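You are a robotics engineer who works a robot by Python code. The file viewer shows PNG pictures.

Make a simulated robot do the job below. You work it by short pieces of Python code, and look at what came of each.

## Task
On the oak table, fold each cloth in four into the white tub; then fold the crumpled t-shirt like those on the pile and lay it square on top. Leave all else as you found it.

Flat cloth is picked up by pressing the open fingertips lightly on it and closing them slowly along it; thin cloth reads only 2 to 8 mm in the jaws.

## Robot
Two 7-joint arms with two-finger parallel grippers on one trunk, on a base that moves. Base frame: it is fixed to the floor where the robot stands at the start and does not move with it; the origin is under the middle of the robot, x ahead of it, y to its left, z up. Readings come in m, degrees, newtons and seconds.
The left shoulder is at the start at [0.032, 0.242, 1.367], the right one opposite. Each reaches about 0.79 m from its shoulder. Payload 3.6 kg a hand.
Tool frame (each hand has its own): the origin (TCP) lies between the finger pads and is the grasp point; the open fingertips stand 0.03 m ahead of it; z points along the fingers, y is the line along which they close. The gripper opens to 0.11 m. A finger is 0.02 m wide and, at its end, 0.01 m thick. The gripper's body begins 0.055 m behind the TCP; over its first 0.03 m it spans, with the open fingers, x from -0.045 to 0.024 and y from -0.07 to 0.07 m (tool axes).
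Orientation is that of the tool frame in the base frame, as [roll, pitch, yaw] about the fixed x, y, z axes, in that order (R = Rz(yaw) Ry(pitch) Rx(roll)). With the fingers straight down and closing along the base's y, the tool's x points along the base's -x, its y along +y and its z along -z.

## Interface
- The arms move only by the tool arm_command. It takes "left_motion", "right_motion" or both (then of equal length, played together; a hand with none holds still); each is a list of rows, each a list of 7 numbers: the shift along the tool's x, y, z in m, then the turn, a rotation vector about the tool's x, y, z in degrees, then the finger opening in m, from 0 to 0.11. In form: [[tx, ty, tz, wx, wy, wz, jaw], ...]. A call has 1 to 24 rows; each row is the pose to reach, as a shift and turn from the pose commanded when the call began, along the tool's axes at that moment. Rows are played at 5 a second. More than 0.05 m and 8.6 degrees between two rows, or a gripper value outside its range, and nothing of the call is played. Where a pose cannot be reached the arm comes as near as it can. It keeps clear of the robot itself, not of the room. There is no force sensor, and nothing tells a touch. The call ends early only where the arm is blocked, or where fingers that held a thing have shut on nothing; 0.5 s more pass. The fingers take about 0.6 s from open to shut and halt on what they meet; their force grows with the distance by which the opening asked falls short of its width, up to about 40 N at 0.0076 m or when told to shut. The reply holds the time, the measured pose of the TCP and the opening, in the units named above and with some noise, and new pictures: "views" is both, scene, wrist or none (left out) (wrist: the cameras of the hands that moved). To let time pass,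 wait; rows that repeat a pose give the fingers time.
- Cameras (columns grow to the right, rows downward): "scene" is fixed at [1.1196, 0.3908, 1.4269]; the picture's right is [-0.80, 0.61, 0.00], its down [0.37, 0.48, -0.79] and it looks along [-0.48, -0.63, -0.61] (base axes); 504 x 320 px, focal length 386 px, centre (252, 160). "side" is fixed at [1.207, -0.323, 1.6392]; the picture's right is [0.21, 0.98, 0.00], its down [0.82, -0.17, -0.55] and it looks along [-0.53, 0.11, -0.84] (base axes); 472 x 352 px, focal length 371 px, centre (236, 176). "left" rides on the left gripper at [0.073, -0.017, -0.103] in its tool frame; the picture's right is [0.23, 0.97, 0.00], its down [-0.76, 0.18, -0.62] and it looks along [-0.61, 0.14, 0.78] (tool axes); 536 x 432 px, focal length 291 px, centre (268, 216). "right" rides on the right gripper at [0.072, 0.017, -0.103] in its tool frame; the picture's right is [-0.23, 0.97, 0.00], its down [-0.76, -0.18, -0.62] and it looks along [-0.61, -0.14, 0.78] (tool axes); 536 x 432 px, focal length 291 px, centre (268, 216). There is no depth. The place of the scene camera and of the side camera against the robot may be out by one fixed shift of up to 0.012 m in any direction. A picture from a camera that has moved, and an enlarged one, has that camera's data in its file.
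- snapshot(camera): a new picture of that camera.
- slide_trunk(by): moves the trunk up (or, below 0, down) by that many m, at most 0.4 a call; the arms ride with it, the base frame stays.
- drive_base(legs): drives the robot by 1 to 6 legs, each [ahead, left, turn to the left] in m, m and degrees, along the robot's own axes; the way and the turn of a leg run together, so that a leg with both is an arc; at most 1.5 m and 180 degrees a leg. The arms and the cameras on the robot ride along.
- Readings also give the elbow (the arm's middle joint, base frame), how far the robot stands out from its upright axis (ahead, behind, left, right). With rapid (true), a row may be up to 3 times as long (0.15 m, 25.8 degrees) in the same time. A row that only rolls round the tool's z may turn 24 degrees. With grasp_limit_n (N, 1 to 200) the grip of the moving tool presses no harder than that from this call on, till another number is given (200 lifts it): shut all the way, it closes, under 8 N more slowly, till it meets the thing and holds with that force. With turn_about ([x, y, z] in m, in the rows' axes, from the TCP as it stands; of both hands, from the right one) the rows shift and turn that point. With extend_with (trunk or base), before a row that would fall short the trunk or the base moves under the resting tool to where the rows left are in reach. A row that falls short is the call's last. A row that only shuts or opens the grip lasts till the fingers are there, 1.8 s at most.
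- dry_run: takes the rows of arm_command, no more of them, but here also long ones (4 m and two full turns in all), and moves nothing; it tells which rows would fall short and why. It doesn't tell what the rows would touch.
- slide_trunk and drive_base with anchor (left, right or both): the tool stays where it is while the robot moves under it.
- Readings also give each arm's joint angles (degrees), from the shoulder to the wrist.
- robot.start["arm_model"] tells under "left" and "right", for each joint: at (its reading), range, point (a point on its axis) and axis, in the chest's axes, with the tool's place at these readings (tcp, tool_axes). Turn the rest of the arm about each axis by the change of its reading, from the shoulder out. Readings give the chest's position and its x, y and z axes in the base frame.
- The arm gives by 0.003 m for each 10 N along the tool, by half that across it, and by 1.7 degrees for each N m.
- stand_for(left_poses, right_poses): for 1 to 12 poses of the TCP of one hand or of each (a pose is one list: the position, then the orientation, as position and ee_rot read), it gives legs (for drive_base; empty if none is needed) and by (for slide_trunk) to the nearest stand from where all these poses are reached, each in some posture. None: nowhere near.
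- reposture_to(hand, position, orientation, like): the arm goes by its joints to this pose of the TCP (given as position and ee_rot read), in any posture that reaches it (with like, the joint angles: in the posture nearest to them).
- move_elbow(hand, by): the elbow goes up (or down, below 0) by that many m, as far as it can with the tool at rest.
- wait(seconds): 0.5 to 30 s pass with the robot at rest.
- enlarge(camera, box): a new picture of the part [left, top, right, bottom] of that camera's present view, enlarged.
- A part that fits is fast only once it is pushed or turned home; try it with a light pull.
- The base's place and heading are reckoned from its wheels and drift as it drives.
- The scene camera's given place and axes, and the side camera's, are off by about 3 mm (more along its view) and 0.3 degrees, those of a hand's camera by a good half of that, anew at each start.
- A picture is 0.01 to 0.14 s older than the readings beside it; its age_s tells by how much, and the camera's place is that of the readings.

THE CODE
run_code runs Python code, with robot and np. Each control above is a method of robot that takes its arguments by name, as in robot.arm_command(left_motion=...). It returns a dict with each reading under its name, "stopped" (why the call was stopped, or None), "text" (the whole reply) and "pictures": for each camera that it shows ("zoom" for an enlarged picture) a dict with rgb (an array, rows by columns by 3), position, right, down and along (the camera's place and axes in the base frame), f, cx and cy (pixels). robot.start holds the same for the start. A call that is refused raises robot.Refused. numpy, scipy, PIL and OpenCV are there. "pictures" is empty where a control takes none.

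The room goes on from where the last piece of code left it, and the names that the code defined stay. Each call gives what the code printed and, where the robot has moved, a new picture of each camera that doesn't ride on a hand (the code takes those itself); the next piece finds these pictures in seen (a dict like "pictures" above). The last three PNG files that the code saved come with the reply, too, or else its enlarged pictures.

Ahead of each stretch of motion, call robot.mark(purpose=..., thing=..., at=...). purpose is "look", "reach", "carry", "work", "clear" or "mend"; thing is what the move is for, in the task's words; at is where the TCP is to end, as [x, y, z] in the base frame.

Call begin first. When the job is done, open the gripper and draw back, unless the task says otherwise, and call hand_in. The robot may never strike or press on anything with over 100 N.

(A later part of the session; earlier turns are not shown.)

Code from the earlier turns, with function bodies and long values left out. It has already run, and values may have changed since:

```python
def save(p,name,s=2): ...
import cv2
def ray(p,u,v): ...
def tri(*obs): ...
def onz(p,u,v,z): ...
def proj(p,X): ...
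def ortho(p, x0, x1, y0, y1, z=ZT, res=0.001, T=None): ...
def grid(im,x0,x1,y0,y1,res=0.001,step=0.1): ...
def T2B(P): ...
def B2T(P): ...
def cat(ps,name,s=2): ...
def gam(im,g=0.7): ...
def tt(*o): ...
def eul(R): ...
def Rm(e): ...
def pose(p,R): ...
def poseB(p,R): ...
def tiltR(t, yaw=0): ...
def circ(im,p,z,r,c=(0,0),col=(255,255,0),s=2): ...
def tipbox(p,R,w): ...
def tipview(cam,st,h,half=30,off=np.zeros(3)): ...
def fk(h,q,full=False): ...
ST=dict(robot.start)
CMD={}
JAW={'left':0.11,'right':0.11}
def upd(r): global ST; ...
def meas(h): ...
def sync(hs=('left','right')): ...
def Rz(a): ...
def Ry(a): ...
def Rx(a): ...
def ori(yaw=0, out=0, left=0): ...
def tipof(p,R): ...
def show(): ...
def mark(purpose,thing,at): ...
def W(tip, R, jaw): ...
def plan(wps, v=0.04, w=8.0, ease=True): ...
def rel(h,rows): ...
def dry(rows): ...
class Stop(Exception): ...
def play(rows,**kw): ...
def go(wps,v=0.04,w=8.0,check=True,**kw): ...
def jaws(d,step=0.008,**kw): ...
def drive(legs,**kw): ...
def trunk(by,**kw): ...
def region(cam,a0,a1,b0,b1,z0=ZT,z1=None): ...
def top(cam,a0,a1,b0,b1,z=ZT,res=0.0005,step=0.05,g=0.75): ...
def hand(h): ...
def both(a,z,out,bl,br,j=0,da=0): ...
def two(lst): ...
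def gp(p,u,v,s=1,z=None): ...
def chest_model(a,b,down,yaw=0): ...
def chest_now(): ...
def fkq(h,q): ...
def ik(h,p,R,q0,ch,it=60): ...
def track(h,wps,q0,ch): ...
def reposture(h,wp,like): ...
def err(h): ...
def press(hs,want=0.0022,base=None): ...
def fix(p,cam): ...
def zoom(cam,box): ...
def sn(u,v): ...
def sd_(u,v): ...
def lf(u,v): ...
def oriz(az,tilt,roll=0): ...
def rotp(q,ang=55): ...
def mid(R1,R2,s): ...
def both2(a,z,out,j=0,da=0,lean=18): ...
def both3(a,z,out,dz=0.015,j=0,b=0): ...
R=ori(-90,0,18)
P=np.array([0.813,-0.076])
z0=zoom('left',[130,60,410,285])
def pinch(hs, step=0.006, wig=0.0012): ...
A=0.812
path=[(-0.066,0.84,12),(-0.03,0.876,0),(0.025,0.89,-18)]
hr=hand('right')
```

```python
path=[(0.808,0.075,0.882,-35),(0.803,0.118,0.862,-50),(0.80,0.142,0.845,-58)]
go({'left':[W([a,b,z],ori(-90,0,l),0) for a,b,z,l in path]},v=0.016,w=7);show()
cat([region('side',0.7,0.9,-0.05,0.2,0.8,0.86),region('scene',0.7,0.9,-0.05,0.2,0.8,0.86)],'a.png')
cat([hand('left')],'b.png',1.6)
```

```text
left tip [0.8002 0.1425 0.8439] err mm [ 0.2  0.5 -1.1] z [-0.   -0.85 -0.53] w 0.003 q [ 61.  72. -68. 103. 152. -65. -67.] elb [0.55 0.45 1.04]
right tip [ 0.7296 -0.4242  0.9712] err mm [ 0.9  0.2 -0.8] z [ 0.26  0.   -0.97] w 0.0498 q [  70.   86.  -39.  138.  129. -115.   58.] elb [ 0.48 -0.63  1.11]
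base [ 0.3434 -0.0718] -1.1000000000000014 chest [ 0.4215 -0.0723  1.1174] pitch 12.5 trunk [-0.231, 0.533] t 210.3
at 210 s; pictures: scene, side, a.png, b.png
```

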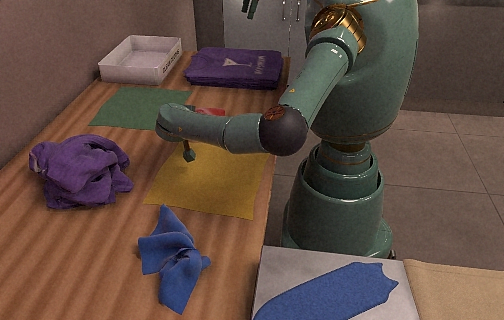

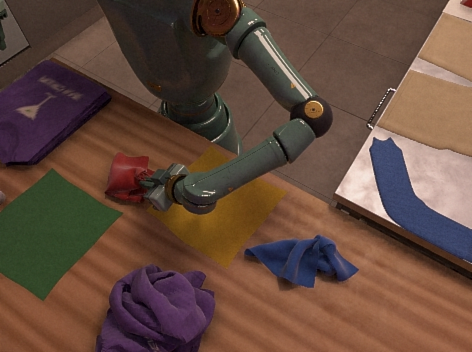

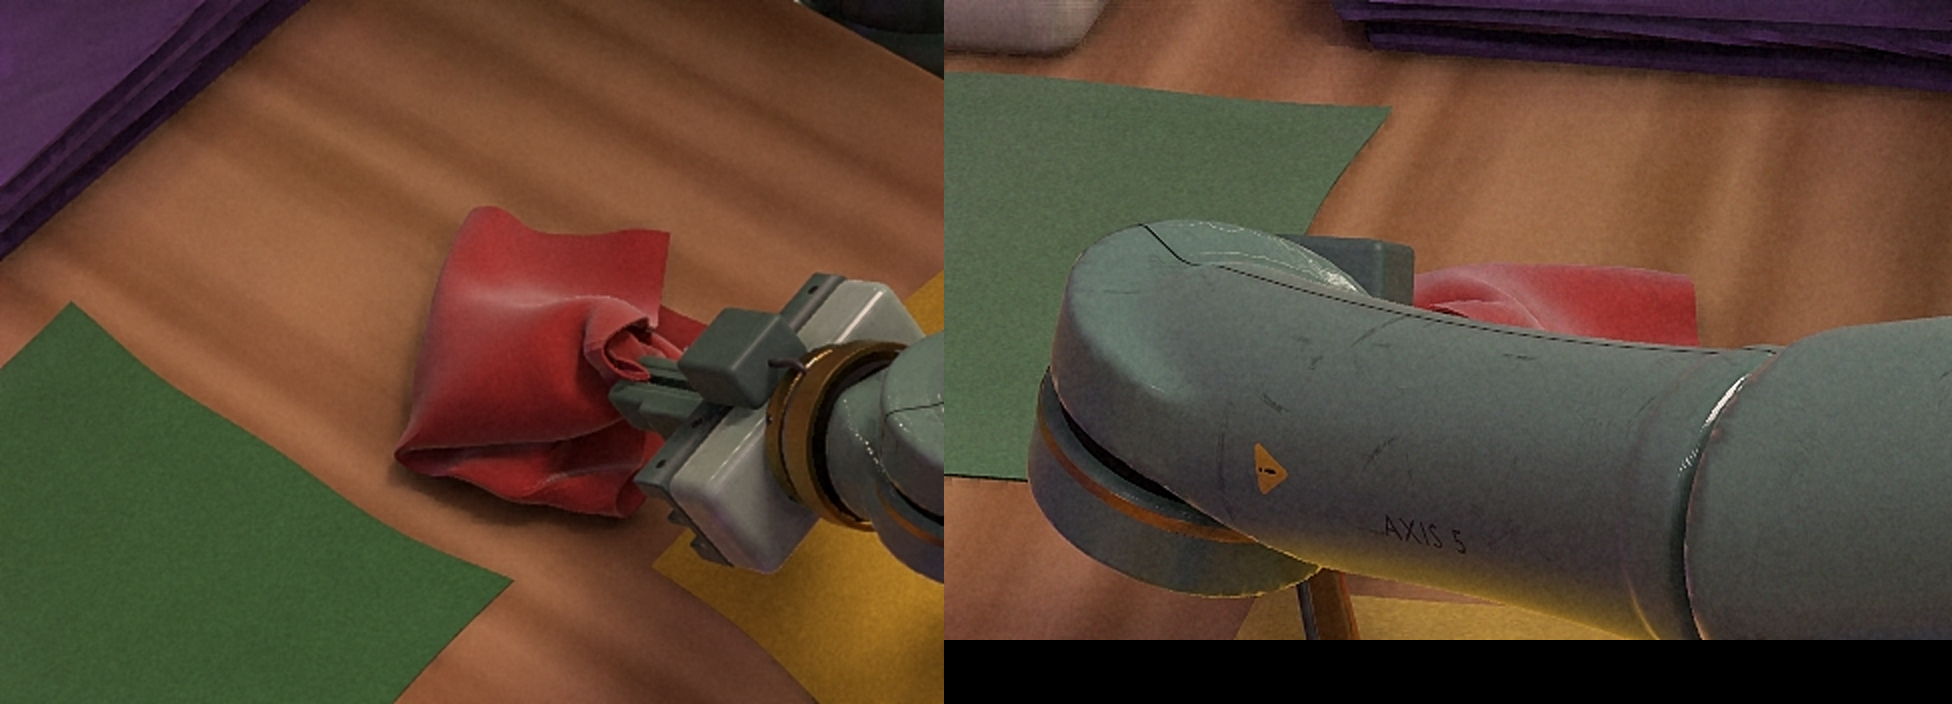

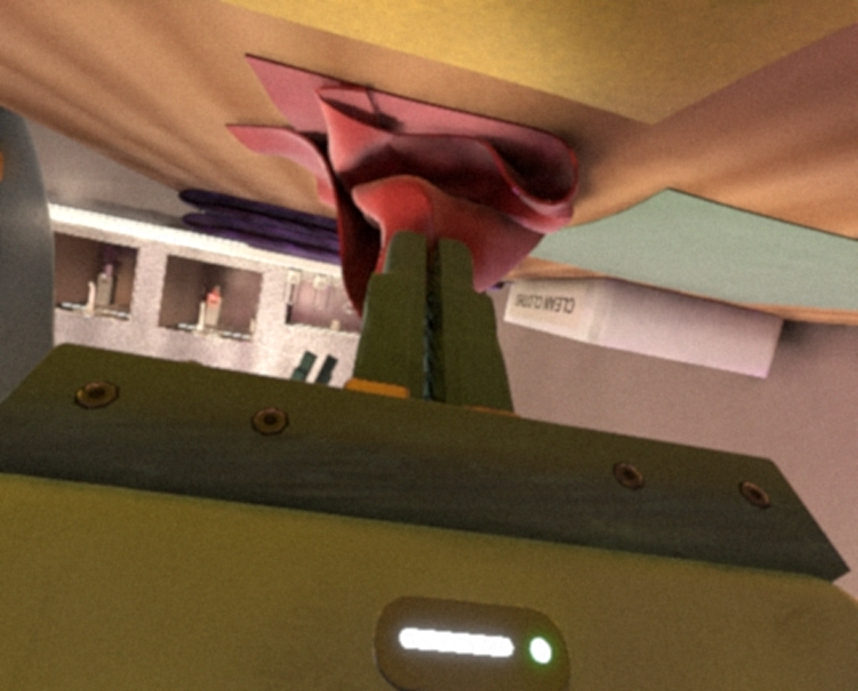

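```python
path=[(0.805,0.160,0.846,-63),(0.81,0.172,0.846,-65)]
go({'left':[W([a,b,z],ori(-90,0,l),0) for a,b,z,l in path]},v=0.01,w=5);show()
zsd=region('side',0.68,0.88,-0.02,0.2,0.8,0.85)
B=(0.66,0.90,-0.05,0.22)
cat([cv2.resize(zsd['rgb'],None,fx=2,fy=2),top(zsd,*B,z=0.815,res=0.0004)],'a.png',1)
cat([hand('left')],'b.png',1.6)
```

```text
left tip [0.8096 0.1728 0.8445] err mm [-0.5  0.8 -1.5] z [ 0.   -0.91 -0.42] w 0.003 q [ 53.  71. -60.  94. 164. -74. -75.] elb [0.55 0.45 1.03]
right tip [ 0.7296 -0.4244  0.9712] err mm [ 0.9  0.1 -0.8] z [ 0.26  0.   -0.97] w 0.0498 q [  70.   86.  -39.  138.  129. -115.   58.] elb [ 0.48 -0.63  1.11]
base [ 0.3434 -0.0718] -1.1000000000000014 chest [ 0.4216 -0.0724  1.117 ] pitch 12.6 trunk [-0.231, 0.533] t 211.6
at 212 s; pictures: scene, side, a.png, b.png
```

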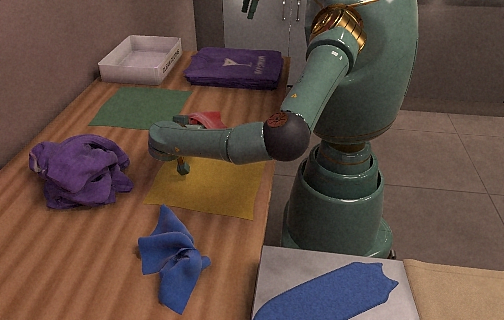

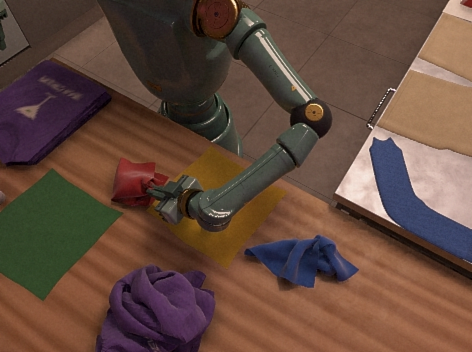

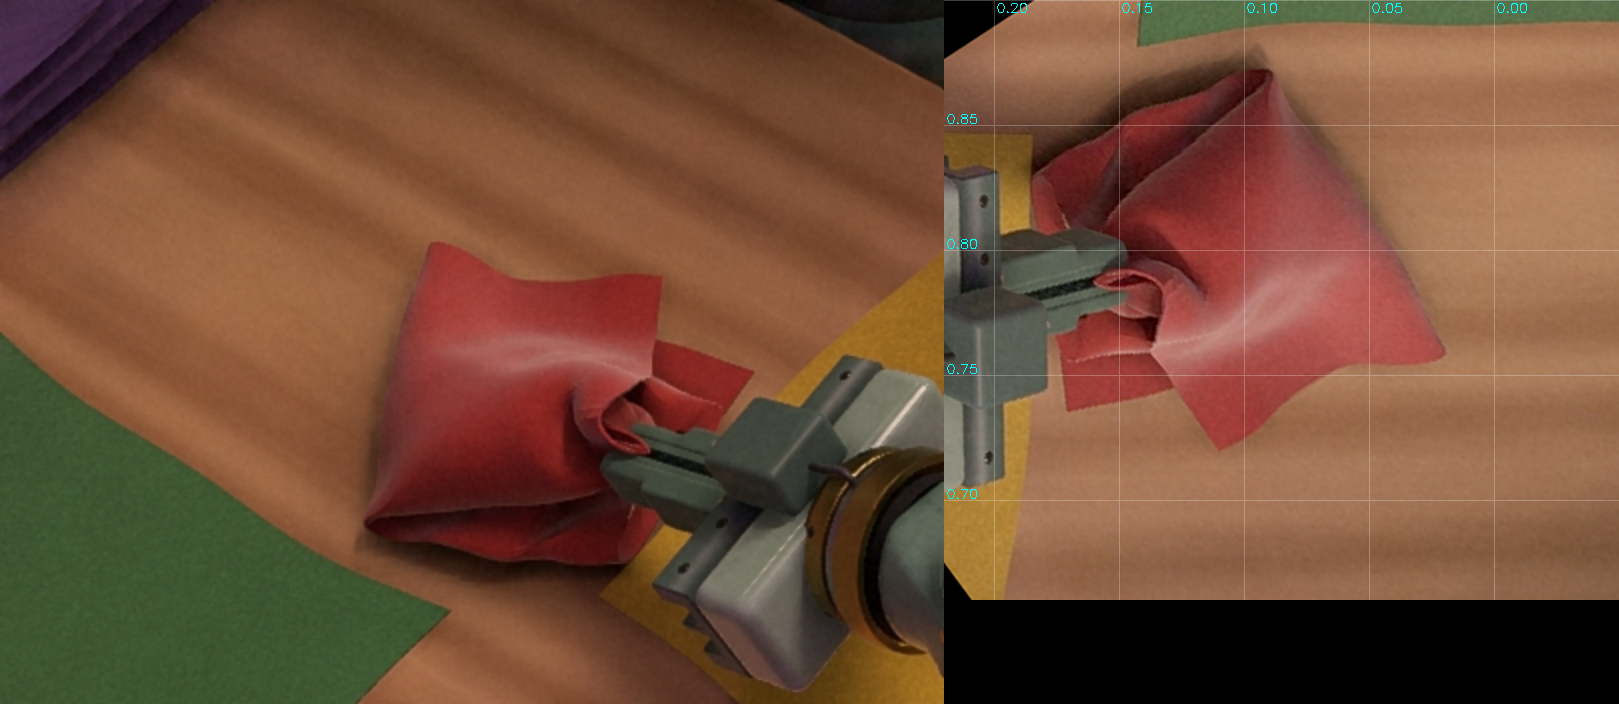

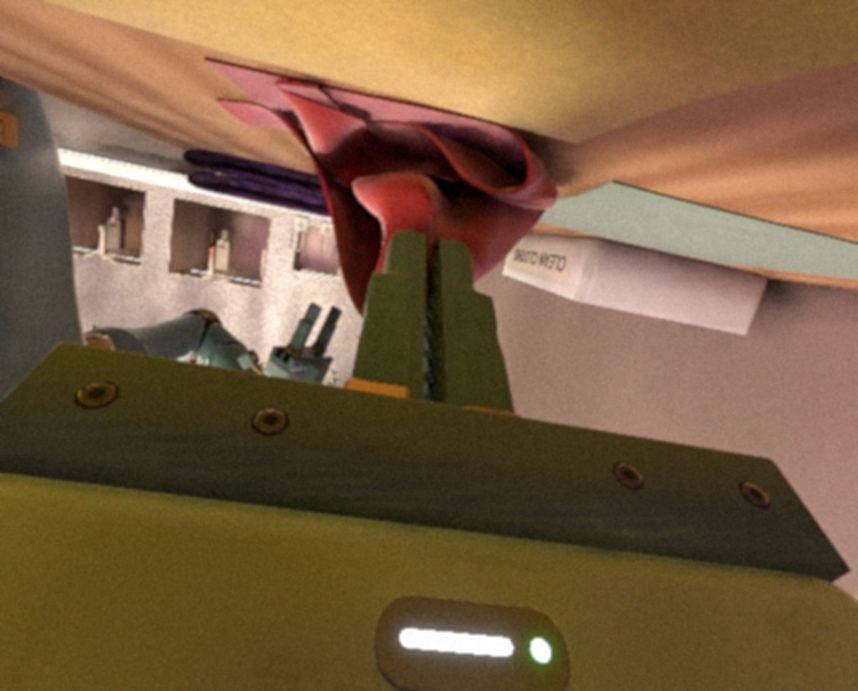

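```python
go({'left':[W([0.832,0.168,0.842],ori(-90,0,-63),0)]},v=0.008)
mark('clear','red cloth',[0.78,0.26,0.97])
go({'left':[W([0.832,0.170,0.842],ori(-90,0,-63),0.02),W([0.832,0.176,0.845],ori(-90,0,-63),0.04),W([0.825,0.22,0.875],ori(-90,0,-55),0.04),W([0.80,0.22,0.94],ori(-90,0,-25),0.04)]},v=[0.002,0.004,0.025,0.025]);show()
zsd=region('side',0.68,0.88,-0.02,0.2,0.8,0.85)
cat([cv2.resize(zsd['rgb'],None,fx=2,fy=2),top(zsd,*B,z=0.815,res=0.0004)],'a.png',1)
cat([hand('left'),region('scene',0.68,0.88,-0.02,0.2,0.8,0.85)],'b.png',1.6)
```

```text
left tip [0.8003 0.2205 0.9387] err mm [ 0.2  0.5 -1.3] z [ 0.   -0.42 -0.91] w 0.0399 q [  81.   75.  -60.  112.  140. -102.  -20.] elb [0.56 0.46 1.09]
right tip [ 0.7299 -0.4244  0.9711] err mm [ 1.2  0.1 -0.9] z [ 0.26  0.   -0.97] w 0.0498 q [  70.   86.  -39.  138.  129. -115.   58.] elb [ 0.48 -0.63  1.11]
base [ 0.3434 -0.0717] -1.1000000000000014 chest [ 0.4216 -0.0723  1.117 ] pitch 12.6 trunk [-0.231, 0.533] t 215.1
at 215 s; pictures: scene, side, a.png, b.png
```

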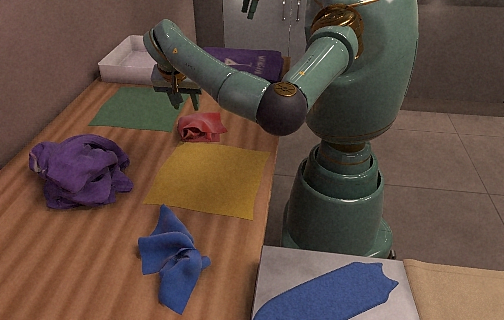

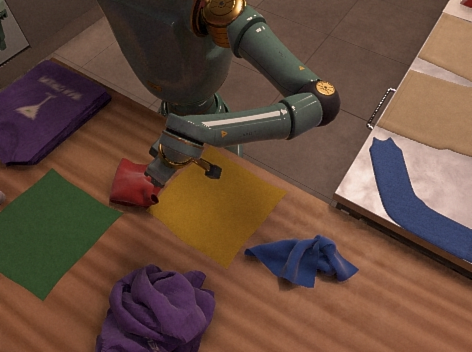

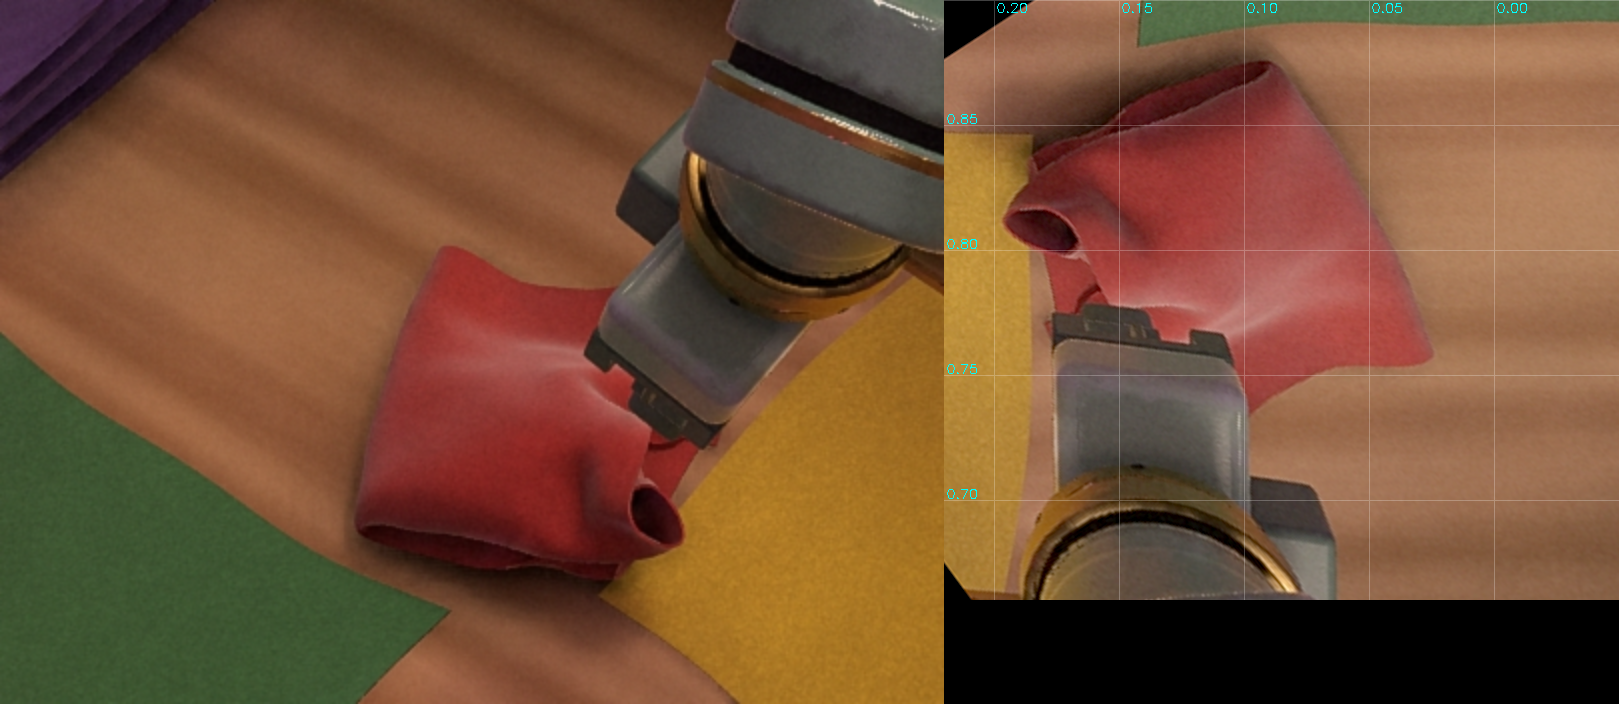

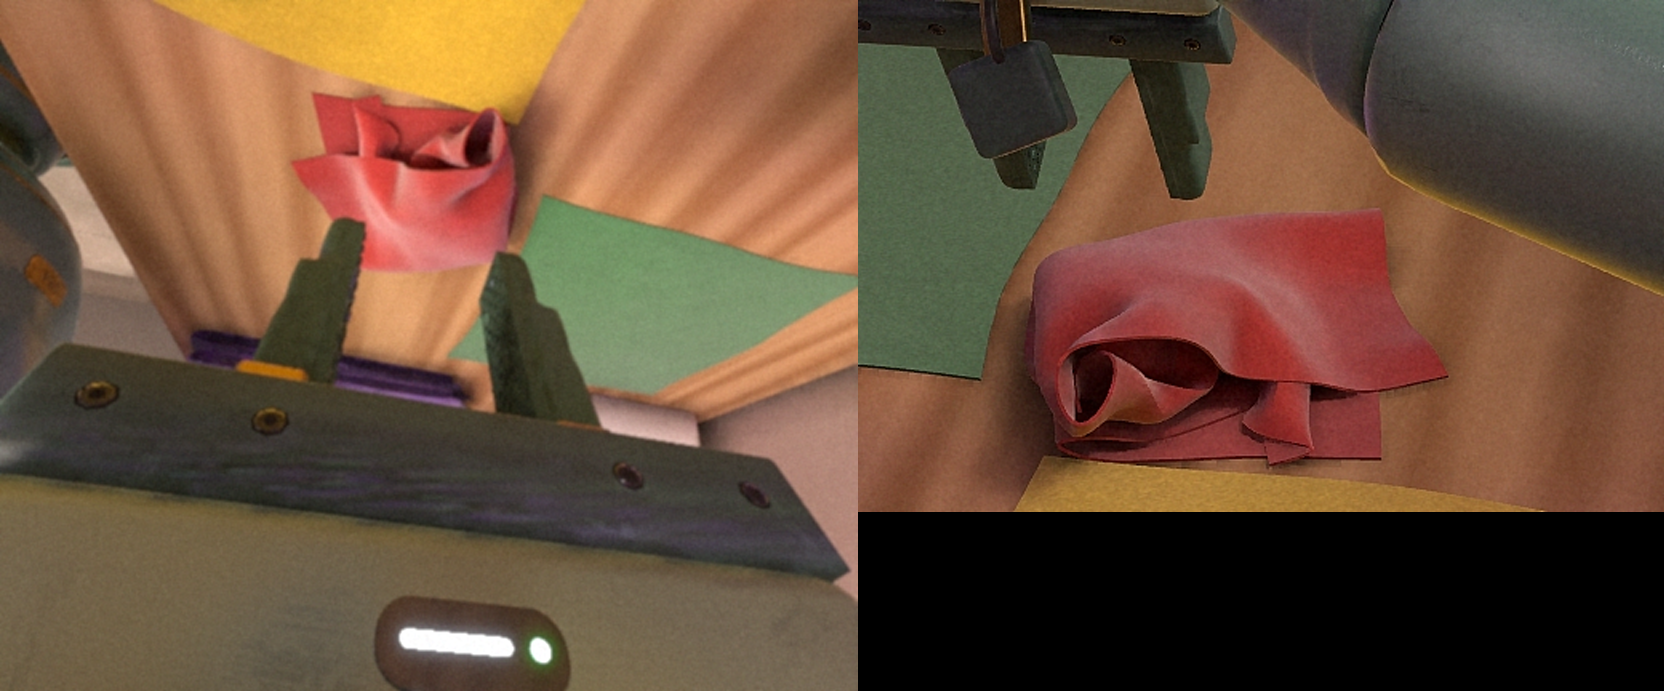

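```python
mark('reach','red cloth',[0.81,0.07,0.835])
n=np.array([-0.47,0.88]);P=np.array([0.818,0.056])+n*0.017
Rg=oriz(28,18)
go({'right':[W([0.78,-0.15,0.95],oriz(28,18),0.06),W([*P,0.885],Rg,0.066)],'left':[W([0.79,0.27,0.96],ori(-90,0,-20),0.04),W([0.78,0.30,0.97],ori(-90,0,-15),0.04)]})
hr=hand('right')
cat([cv2.resize(hr['rgb'],None,fx=1.4,fy=1.4),top(hr,0.70,0.92,-0.02,0.22,z=0.82,res=0.0004)],'a.png',1);show()
```

```text
left tip [0.7798 0.3007 0.969 ] err mm [-0.1  0.8 -1. ] z [-0.   -0.26 -0.97] w 0.0399 q [  87.   81.  -60.  110.  147. -120.  -16.] elb [0.52 0.47 1.11]
right tip [0.8105 0.0705 0.8838] err mm [ 0.5 -0.4 -1.1] z [ 0.27  0.14 -0.95] w 0.0647 q [  80.  -11.  -72.   88.   94. -126.  102.] elb [ 0.72 -0.23  1.01]
base [ 0.3434 -0.0717] -1.1000000000000014 chest [ 0.4219 -0.0721  1.1169] pitch 12.6 trunk [-0.231, 0.533] t 218.8
at 219 s; pictures: scene, side, a.png
```

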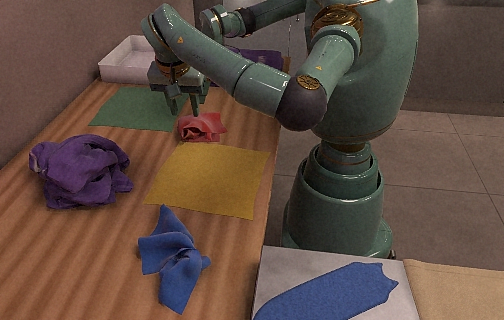

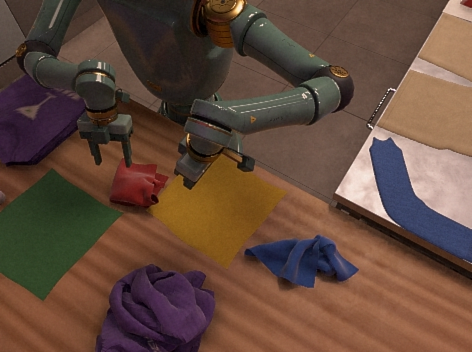

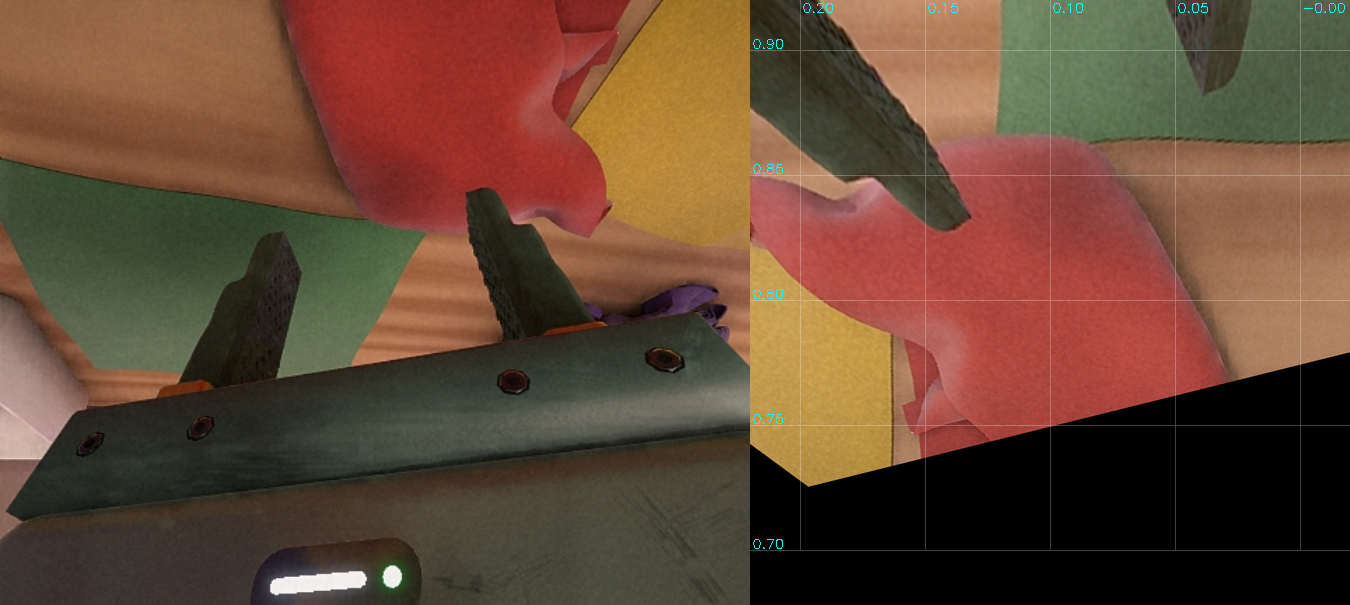

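```python
P=np.array([0.822,0.057])+n*0.013
go({'right':[W([*P,0.84],Rg,0.064),W([*P,0.8075],Rg,0.064)]},v=[0.02,0.011]);print(err('right'))
def close(hs,n=4,shift=None):
    rows={}
    for h in hs:
        sft=np.zeros(3) if shift is None else np.array(shift[h] if isinstance(shift,dict) else shift,float)
        rows[h]=[(CMD[h][0]+sft*s,CMD[h][1],JAW[h]*(1-s)) for s in np.arange(1,n+1)/n]
    play(rows);print('closed',{h:ST[h+'_width'] for h in hs},ST['time'])
close(['right'],5)
z0=zoom('right',[130,40,410,265])
assert ST['right_width']>0.003
mark('carry','red cloth',[1.08,-0.26,1.02])
go({'right':[W([P[0]-0.015,P[1]+0.03,0.88],Rg,0),W([0.82,0.07,0.96],oriz(22,18),0)]},v=0.022);show()
cat([z0,hand('right')],'b.png',1.6)
cat([region('side',0.72,0.92,-0.02,0.16,0.8,0.98),region('scene',0.72,0.92,-0.02,0.16,0.8,0.98)],'a.png')
```

```text
[ 0.0002 -0.     -0.0009]
closed {'right': 0.0026} 227.8
Traceback (most recent call last):
  File "code66", line 12, in <module>
    assert ST['right_width']>0.003
           ^^^^^^^^^^^^^^^^^^^^^^^
AssertionError
at 228 s; pictures: scene, side, 411_zoom.png
```

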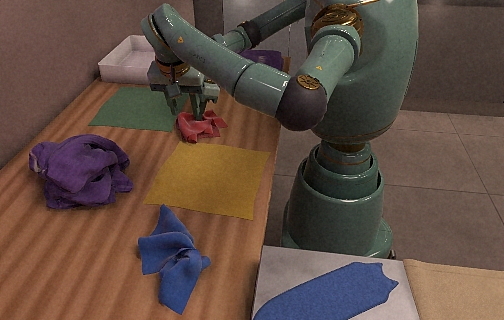

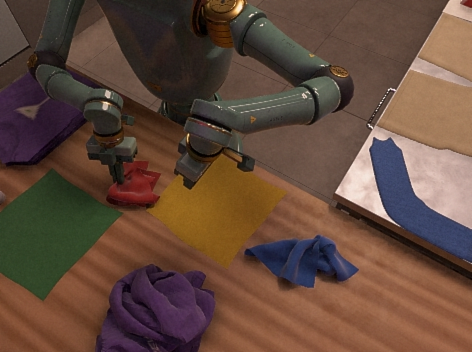

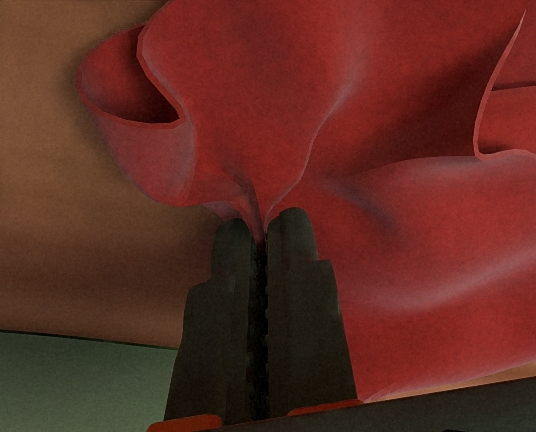

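```python
mark('mend','red cloth',[0.81,0.08,0.83])
P2=P+n*0.008
go({'right':[W([*P,0.812],Rg,0.03),W([*P2,0.82],Rg,0.075),W([*P2,0.8015],Rg,0.075)]},v=[0.003,0.005,0.008])
press(['right'],0.0018)
z0=zoom('right',[100,20,440,295])
close(['right'],8);show()
cat([z0,zoom('right',[100,20,440,295])],'b.png',1.6)
```

```text
press {'right': (np.float64(0.8015), np.float64(2.2))}
closed {'right': 0.0053} 237.9
left tip [0.7794 0.3004 0.9693] err mm [-0.5  0.5 -0.7] z [-0.   -0.26 -0.97] w 0.0399 q [  87.   81.  -60.  110.  147. -120.  -16.] elb [0.52 0.47 1.11]
right tip [0.8128 0.075  0.8036] err mm [ 0.6 -0.6  2.1] z [ 0.27  0.15 -0.95] w 0.0053 q [  71.  -10.  -76.   83.   78. -114.   92.] elb [ 0.7  -0.24  0.96]
base [ 0.3434 -0.0718] -1.1000000000000014 chest [ 0.4215 -0.0723  1.117 ] pitch 12.5 trunk [-0.231, 0.533] t 237.9
at 238 s; pictures: scene, side, b.png
```

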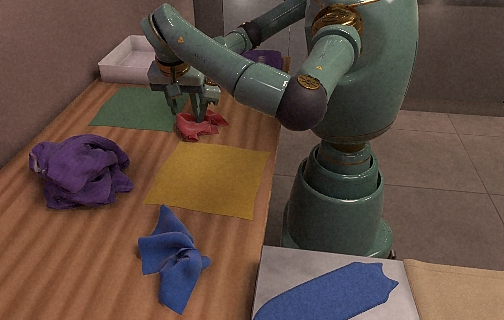

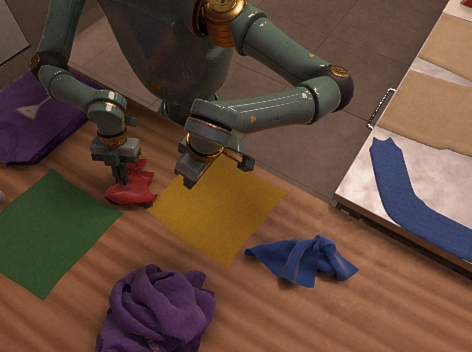

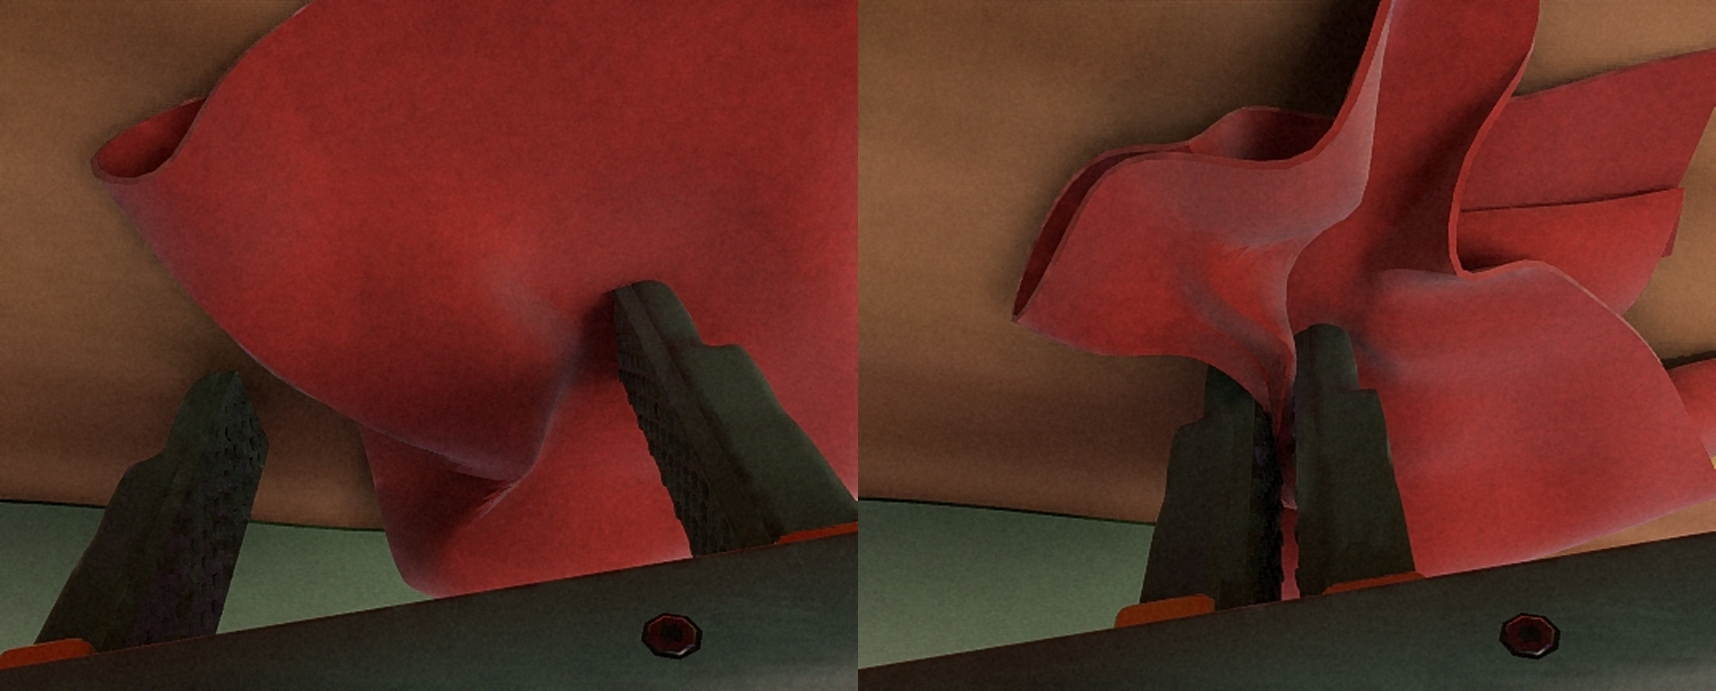

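```python
mark('clear','red cloth',[0.76,-0.06,0.96])
go({'right':[W([*P2,0.804],Rg,0.03),W([*P2,0.805],Rg,0.07),W([*P2,0.87],Rg,0.07),W([0.75,-0.02,0.93],oriz(40,25),0.04)]},v=[0.001,0.001,0.025,0.03]);show()
hr,hl=hand('right'),hand('left')
zsd,zsn=region('side',0.70,0.9,0.0,0.2,0.8,0.85),region('scene',0.70,0.9,0.0,0.2,0.8,0.85)
cat([hl,hr],'b.png',1.6);cat([zsd,zsn],'a.png')
```

```text
left tip [0.7794 0.3004 0.968 ] err mm [-0.5  0.5 -2.1] z [-0.01 -0.26 -0.96] w 0.0399 q [  87.   81.  -60.  111.  147. -119.  -16.] elb [0.52 0.47 1.11]
right tip [ 0.7508 -0.0209  0.9286] err mm [ 0.8 -0.9 -1.4] z [ 0.32  0.27 -0.91] w 0.0399 q [  82.    9.  -70.  123.  104. -130.  107.] elb [ 0.73 -0.34  1.01]
base [ 0.3434 -0.0717] -1.1000000000000014 chest [ 0.4219 -0.0721  1.1169] pitch 12.6 trunk [-0.231, 0.533] t 241.8
at 242 s; pictures: scene, side, b.png, a.png
```

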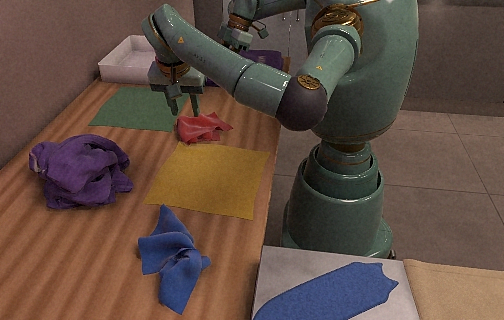

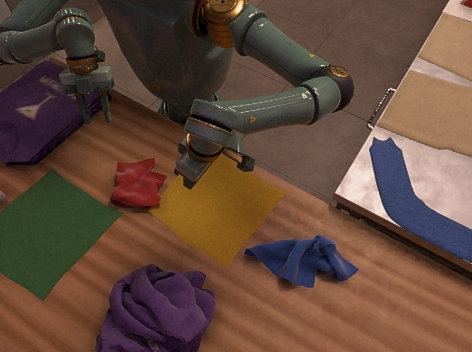

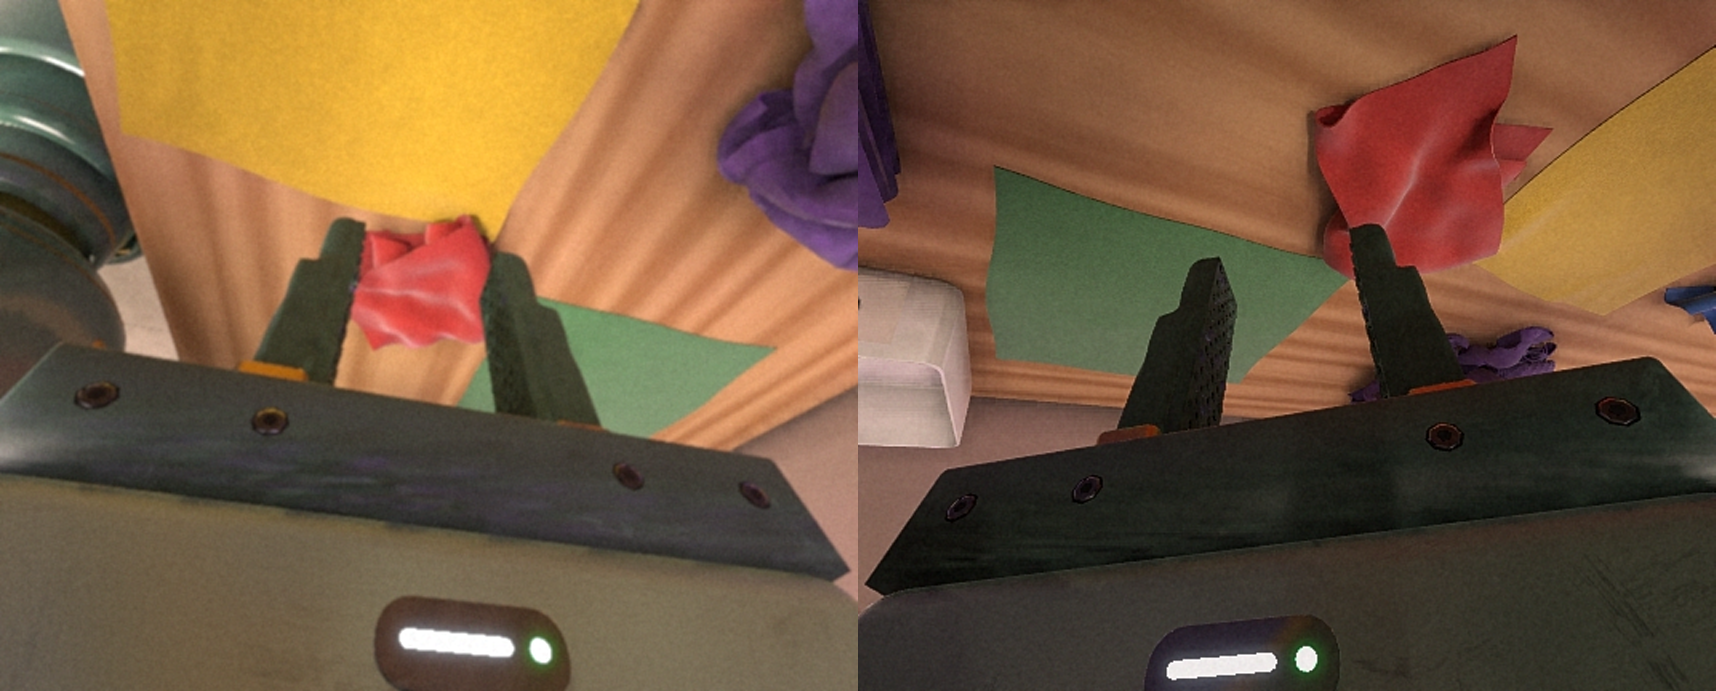

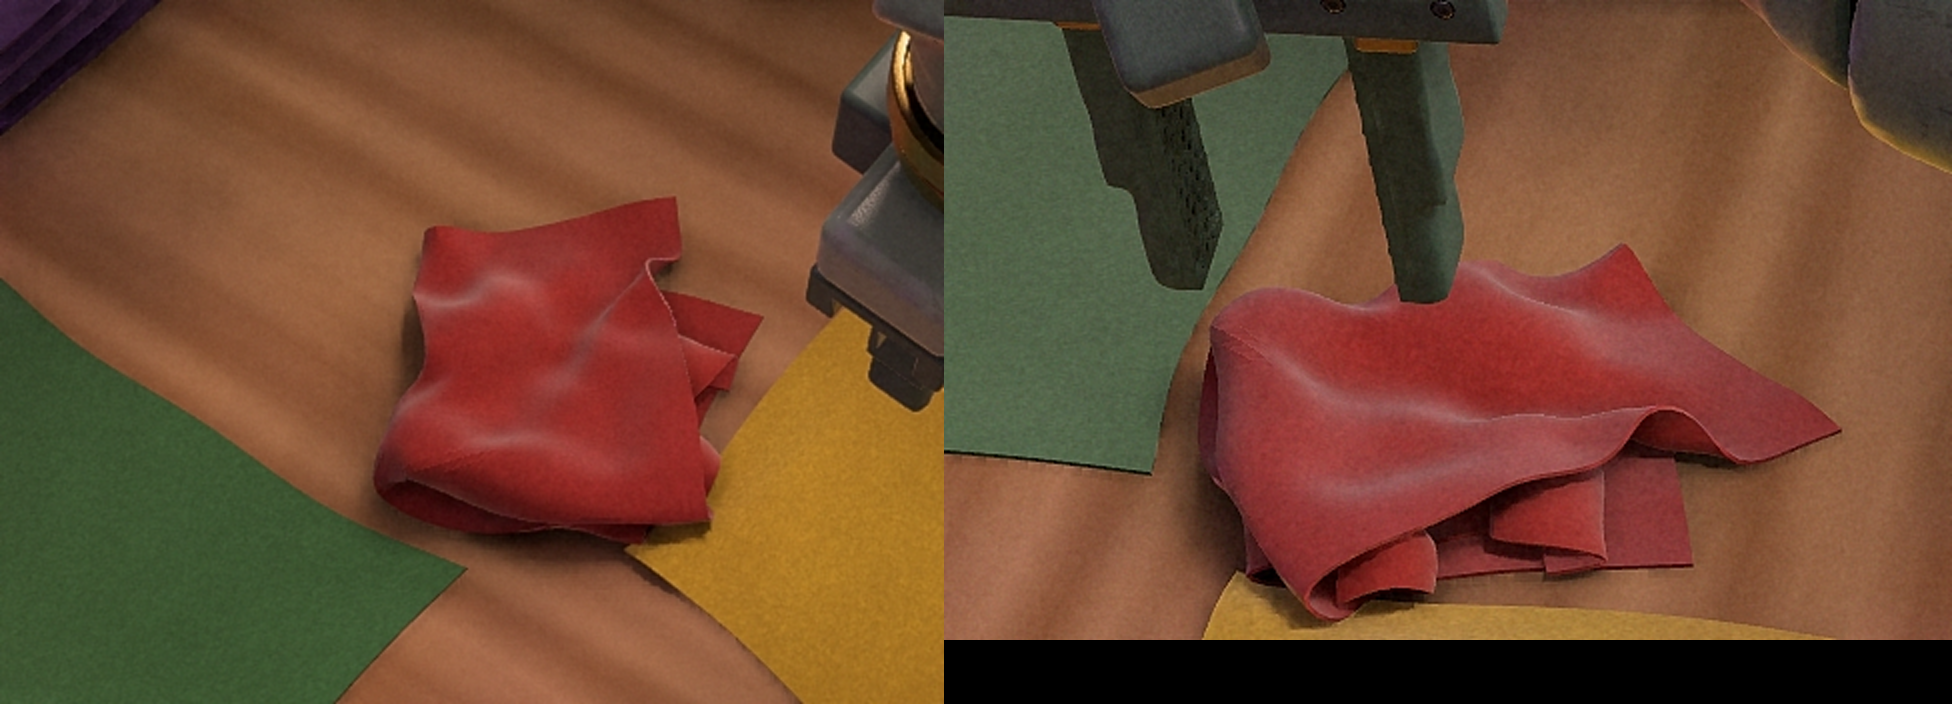

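```python
B=(0.66,0.92,0.0,0.25)
cat([top(hr,*B,z=0.815,res=0.0004),top(zsd,*B,z=0.815,res=0.0004),top(zsn,*B,z=0.815,res=0.0004)],'a.png',1)
print(tt((zsd,677/2,197/2),(zsn,(1842-944)/2,431/2),(hr,(1517-858)/1.6,35/1.6)))
print(tt((zsd,763/2,317/2),(zsn,(1693-944)/2,565/2),(hr,(1553-858)/1.6,128/1.6)))
print(tt((zsd,430/2,228/2),(zsn,(1622-944)/2,243/2),(hr,(1316-858)/1.6,112/1.6)))
print(tt((zsd,708/2,520/2),(zsn,(1312-944)/2,612/2),(hr,(1500-858)/1.6,255/1.6)))
```

```text
(array([0.7014, 0.0892, 0.7991]), array([0.001 , 0.0015, 0.0022]))
(array([0.728 , 0.156 , 0.7986]), array([0.001 , 0.0018, 0.0024]))
(array([0.7731, 0.0194, 0.8077]), array([0.0009, 0.0048, 0.0041]))
(array([0.8141, 0.206 , 0.8127]), array([0.004 , 0.0015, 0.0035]))
at 242 s; pictures: a.png
```

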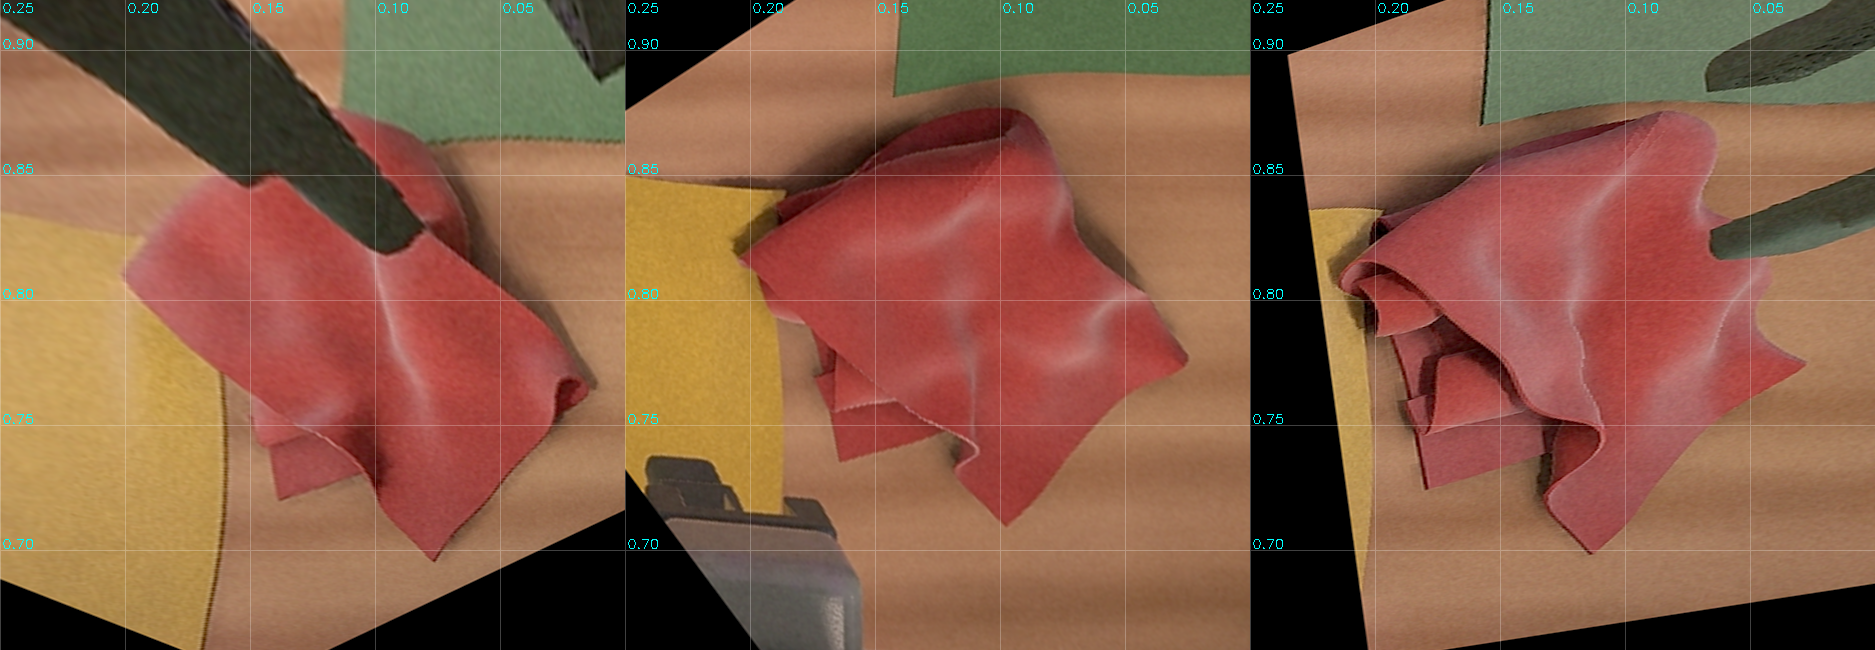

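```python
mark('mend','red cloth',[0.73,0.10,0.90])
trunk(0.12)
drive([[-0.10,0.21,0]]);show()
# right hand over corner BR, closing across the edge that leads to BL
ev=np.array([0.773,0.019])-np.array([0.701,0.089]);ev/=np.linalg.norm(ev);nv=np.array([-ev[1],ev[0]]);print(ev,nv)
PB=np.array([0.701,0.089])+0.016*ev+0.027*nv
yawR=np.degrees(np.arctan2(nv[1],nv[0]))-90
print(PB,yawR)
go({'right':[W([*PB,0.87],ori(yawR+180),0.036)],'left':[W([0.75,0.33,0.95],ori(-80),0.036)]});show()
hr=hand('right')
B=(0.66,0.92,0.0,0.25)
cat([cv2.resize(hr['rgb'],None,fx=1.4,fy=1.4),top(hr,*B,z=0.801,res=0.0004),top('side',*B,z=0.801,res=0.0004)],'a.png',1)
```

```text
left tip [0.6832 0.5121 1.0882] err mm [0. 0. 0.] z [ 0.   -0.26 -0.97] w 0.0399 q [  76.   73.  -54.  102.  145. -124.  -15.] elb [0.42 0.67 1.22]
right tip [0.655  0.1919 1.0484] err mm [0. 0. 0.] z [ 0.32  0.27 -0.91] w 0.0399 q [101.  14. -93. 116.  98. -89.  90.] elb [ 0.61 -0.15  1.26]
base [0.2456 0.1418] -0.7999999999999972 chest [0.285  0.1402 1.239 ] pitch 6.0 trunk [-0.353, 0.411] t 246.2
[ 0.717  -0.6971] [0.6971 0.717 ]
[0.7313 0.0972] -44.193070544897594
left tip [0.7494 0.3306 0.9497] err mm [-0.7  0.6 -0.3] z [ 0.  0. -1.] w 0.037 q [  74.   38.  -71.   95.  113. -119.   14.] elb [0.56 0.55 1.15]
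right tip [0.7307 0.0981 0.8702] err mm [-0.6  0.9  0.2] z [ 0.  0. -1.] w 0.037 q [ 79.  14. -93.  80. 104. -96. -39.] elb [ 0.6  -0.15  1.15]
base [0.2457 0.1416] -0.7999999999999972 chest [0.2848 0.1406 1.239 ] pitch 6.0 trunk [-0.353, 0.411] t 249.3
at 249 s; pictures: scene, side, a.png
```

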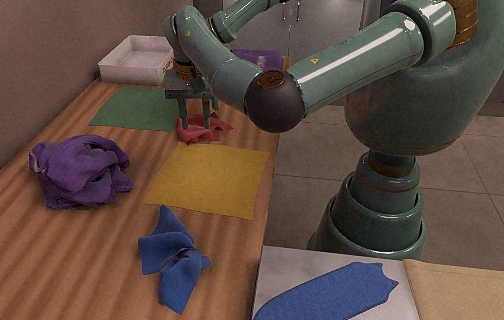

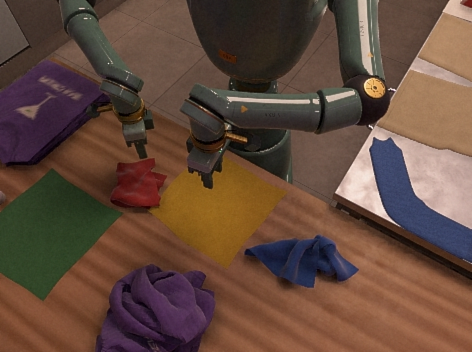

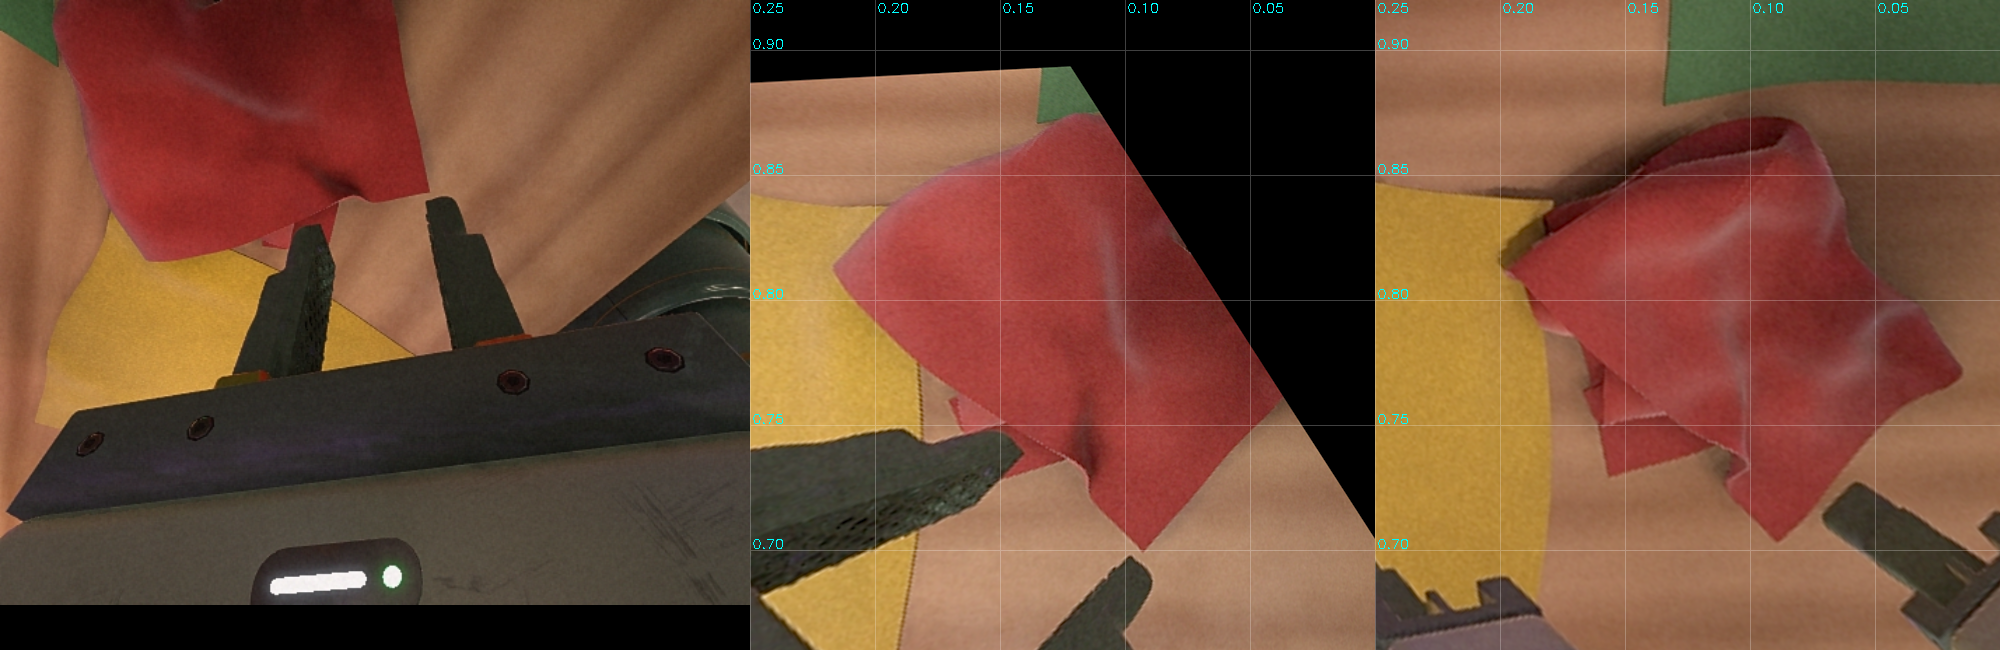

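```python
PB=np.array([0.700,0.093])+0.013*ev+0.025*nv
R=CMD['right'][1]
go({'right':[W([*PB,0.82],R,0.034),W([*PB,0.7985],R,0.034)]},v=[0.025,0.011])
press(['right'],0.0018)
close(['right'],5)
assert ST['right_width']>0.001
go({'right':[W([0.745,0.07,0.89],R,0),W([0.75,0.02,1.0],ori(136,8),0),W([0.76,0.02,1.14],ori(136,15),0)]},v=0.035);robot.wait(seconds=1.5);show()
cat([region('side',0.66,0.86,-0.08,0.16,0.8,1.15),region('scene',0.66,0.86,-0.08,0.16,0.8,1.15)],'a.png')
cat([hand('left'),hand('right')],'b.png',1.6)
```

```text
press {'right': (np.float64(0.7975), np.float64(1.6))}
closed {'right': 0.0} 258.1
Traceback (most recent call last):
  File "code71", line 7, in <module>
    assert ST['right_width']>0.001
           ^^^^^^^^^^^^^^^^^^^^^^^
AssertionError
at 258 s; pictures: scene, side
```

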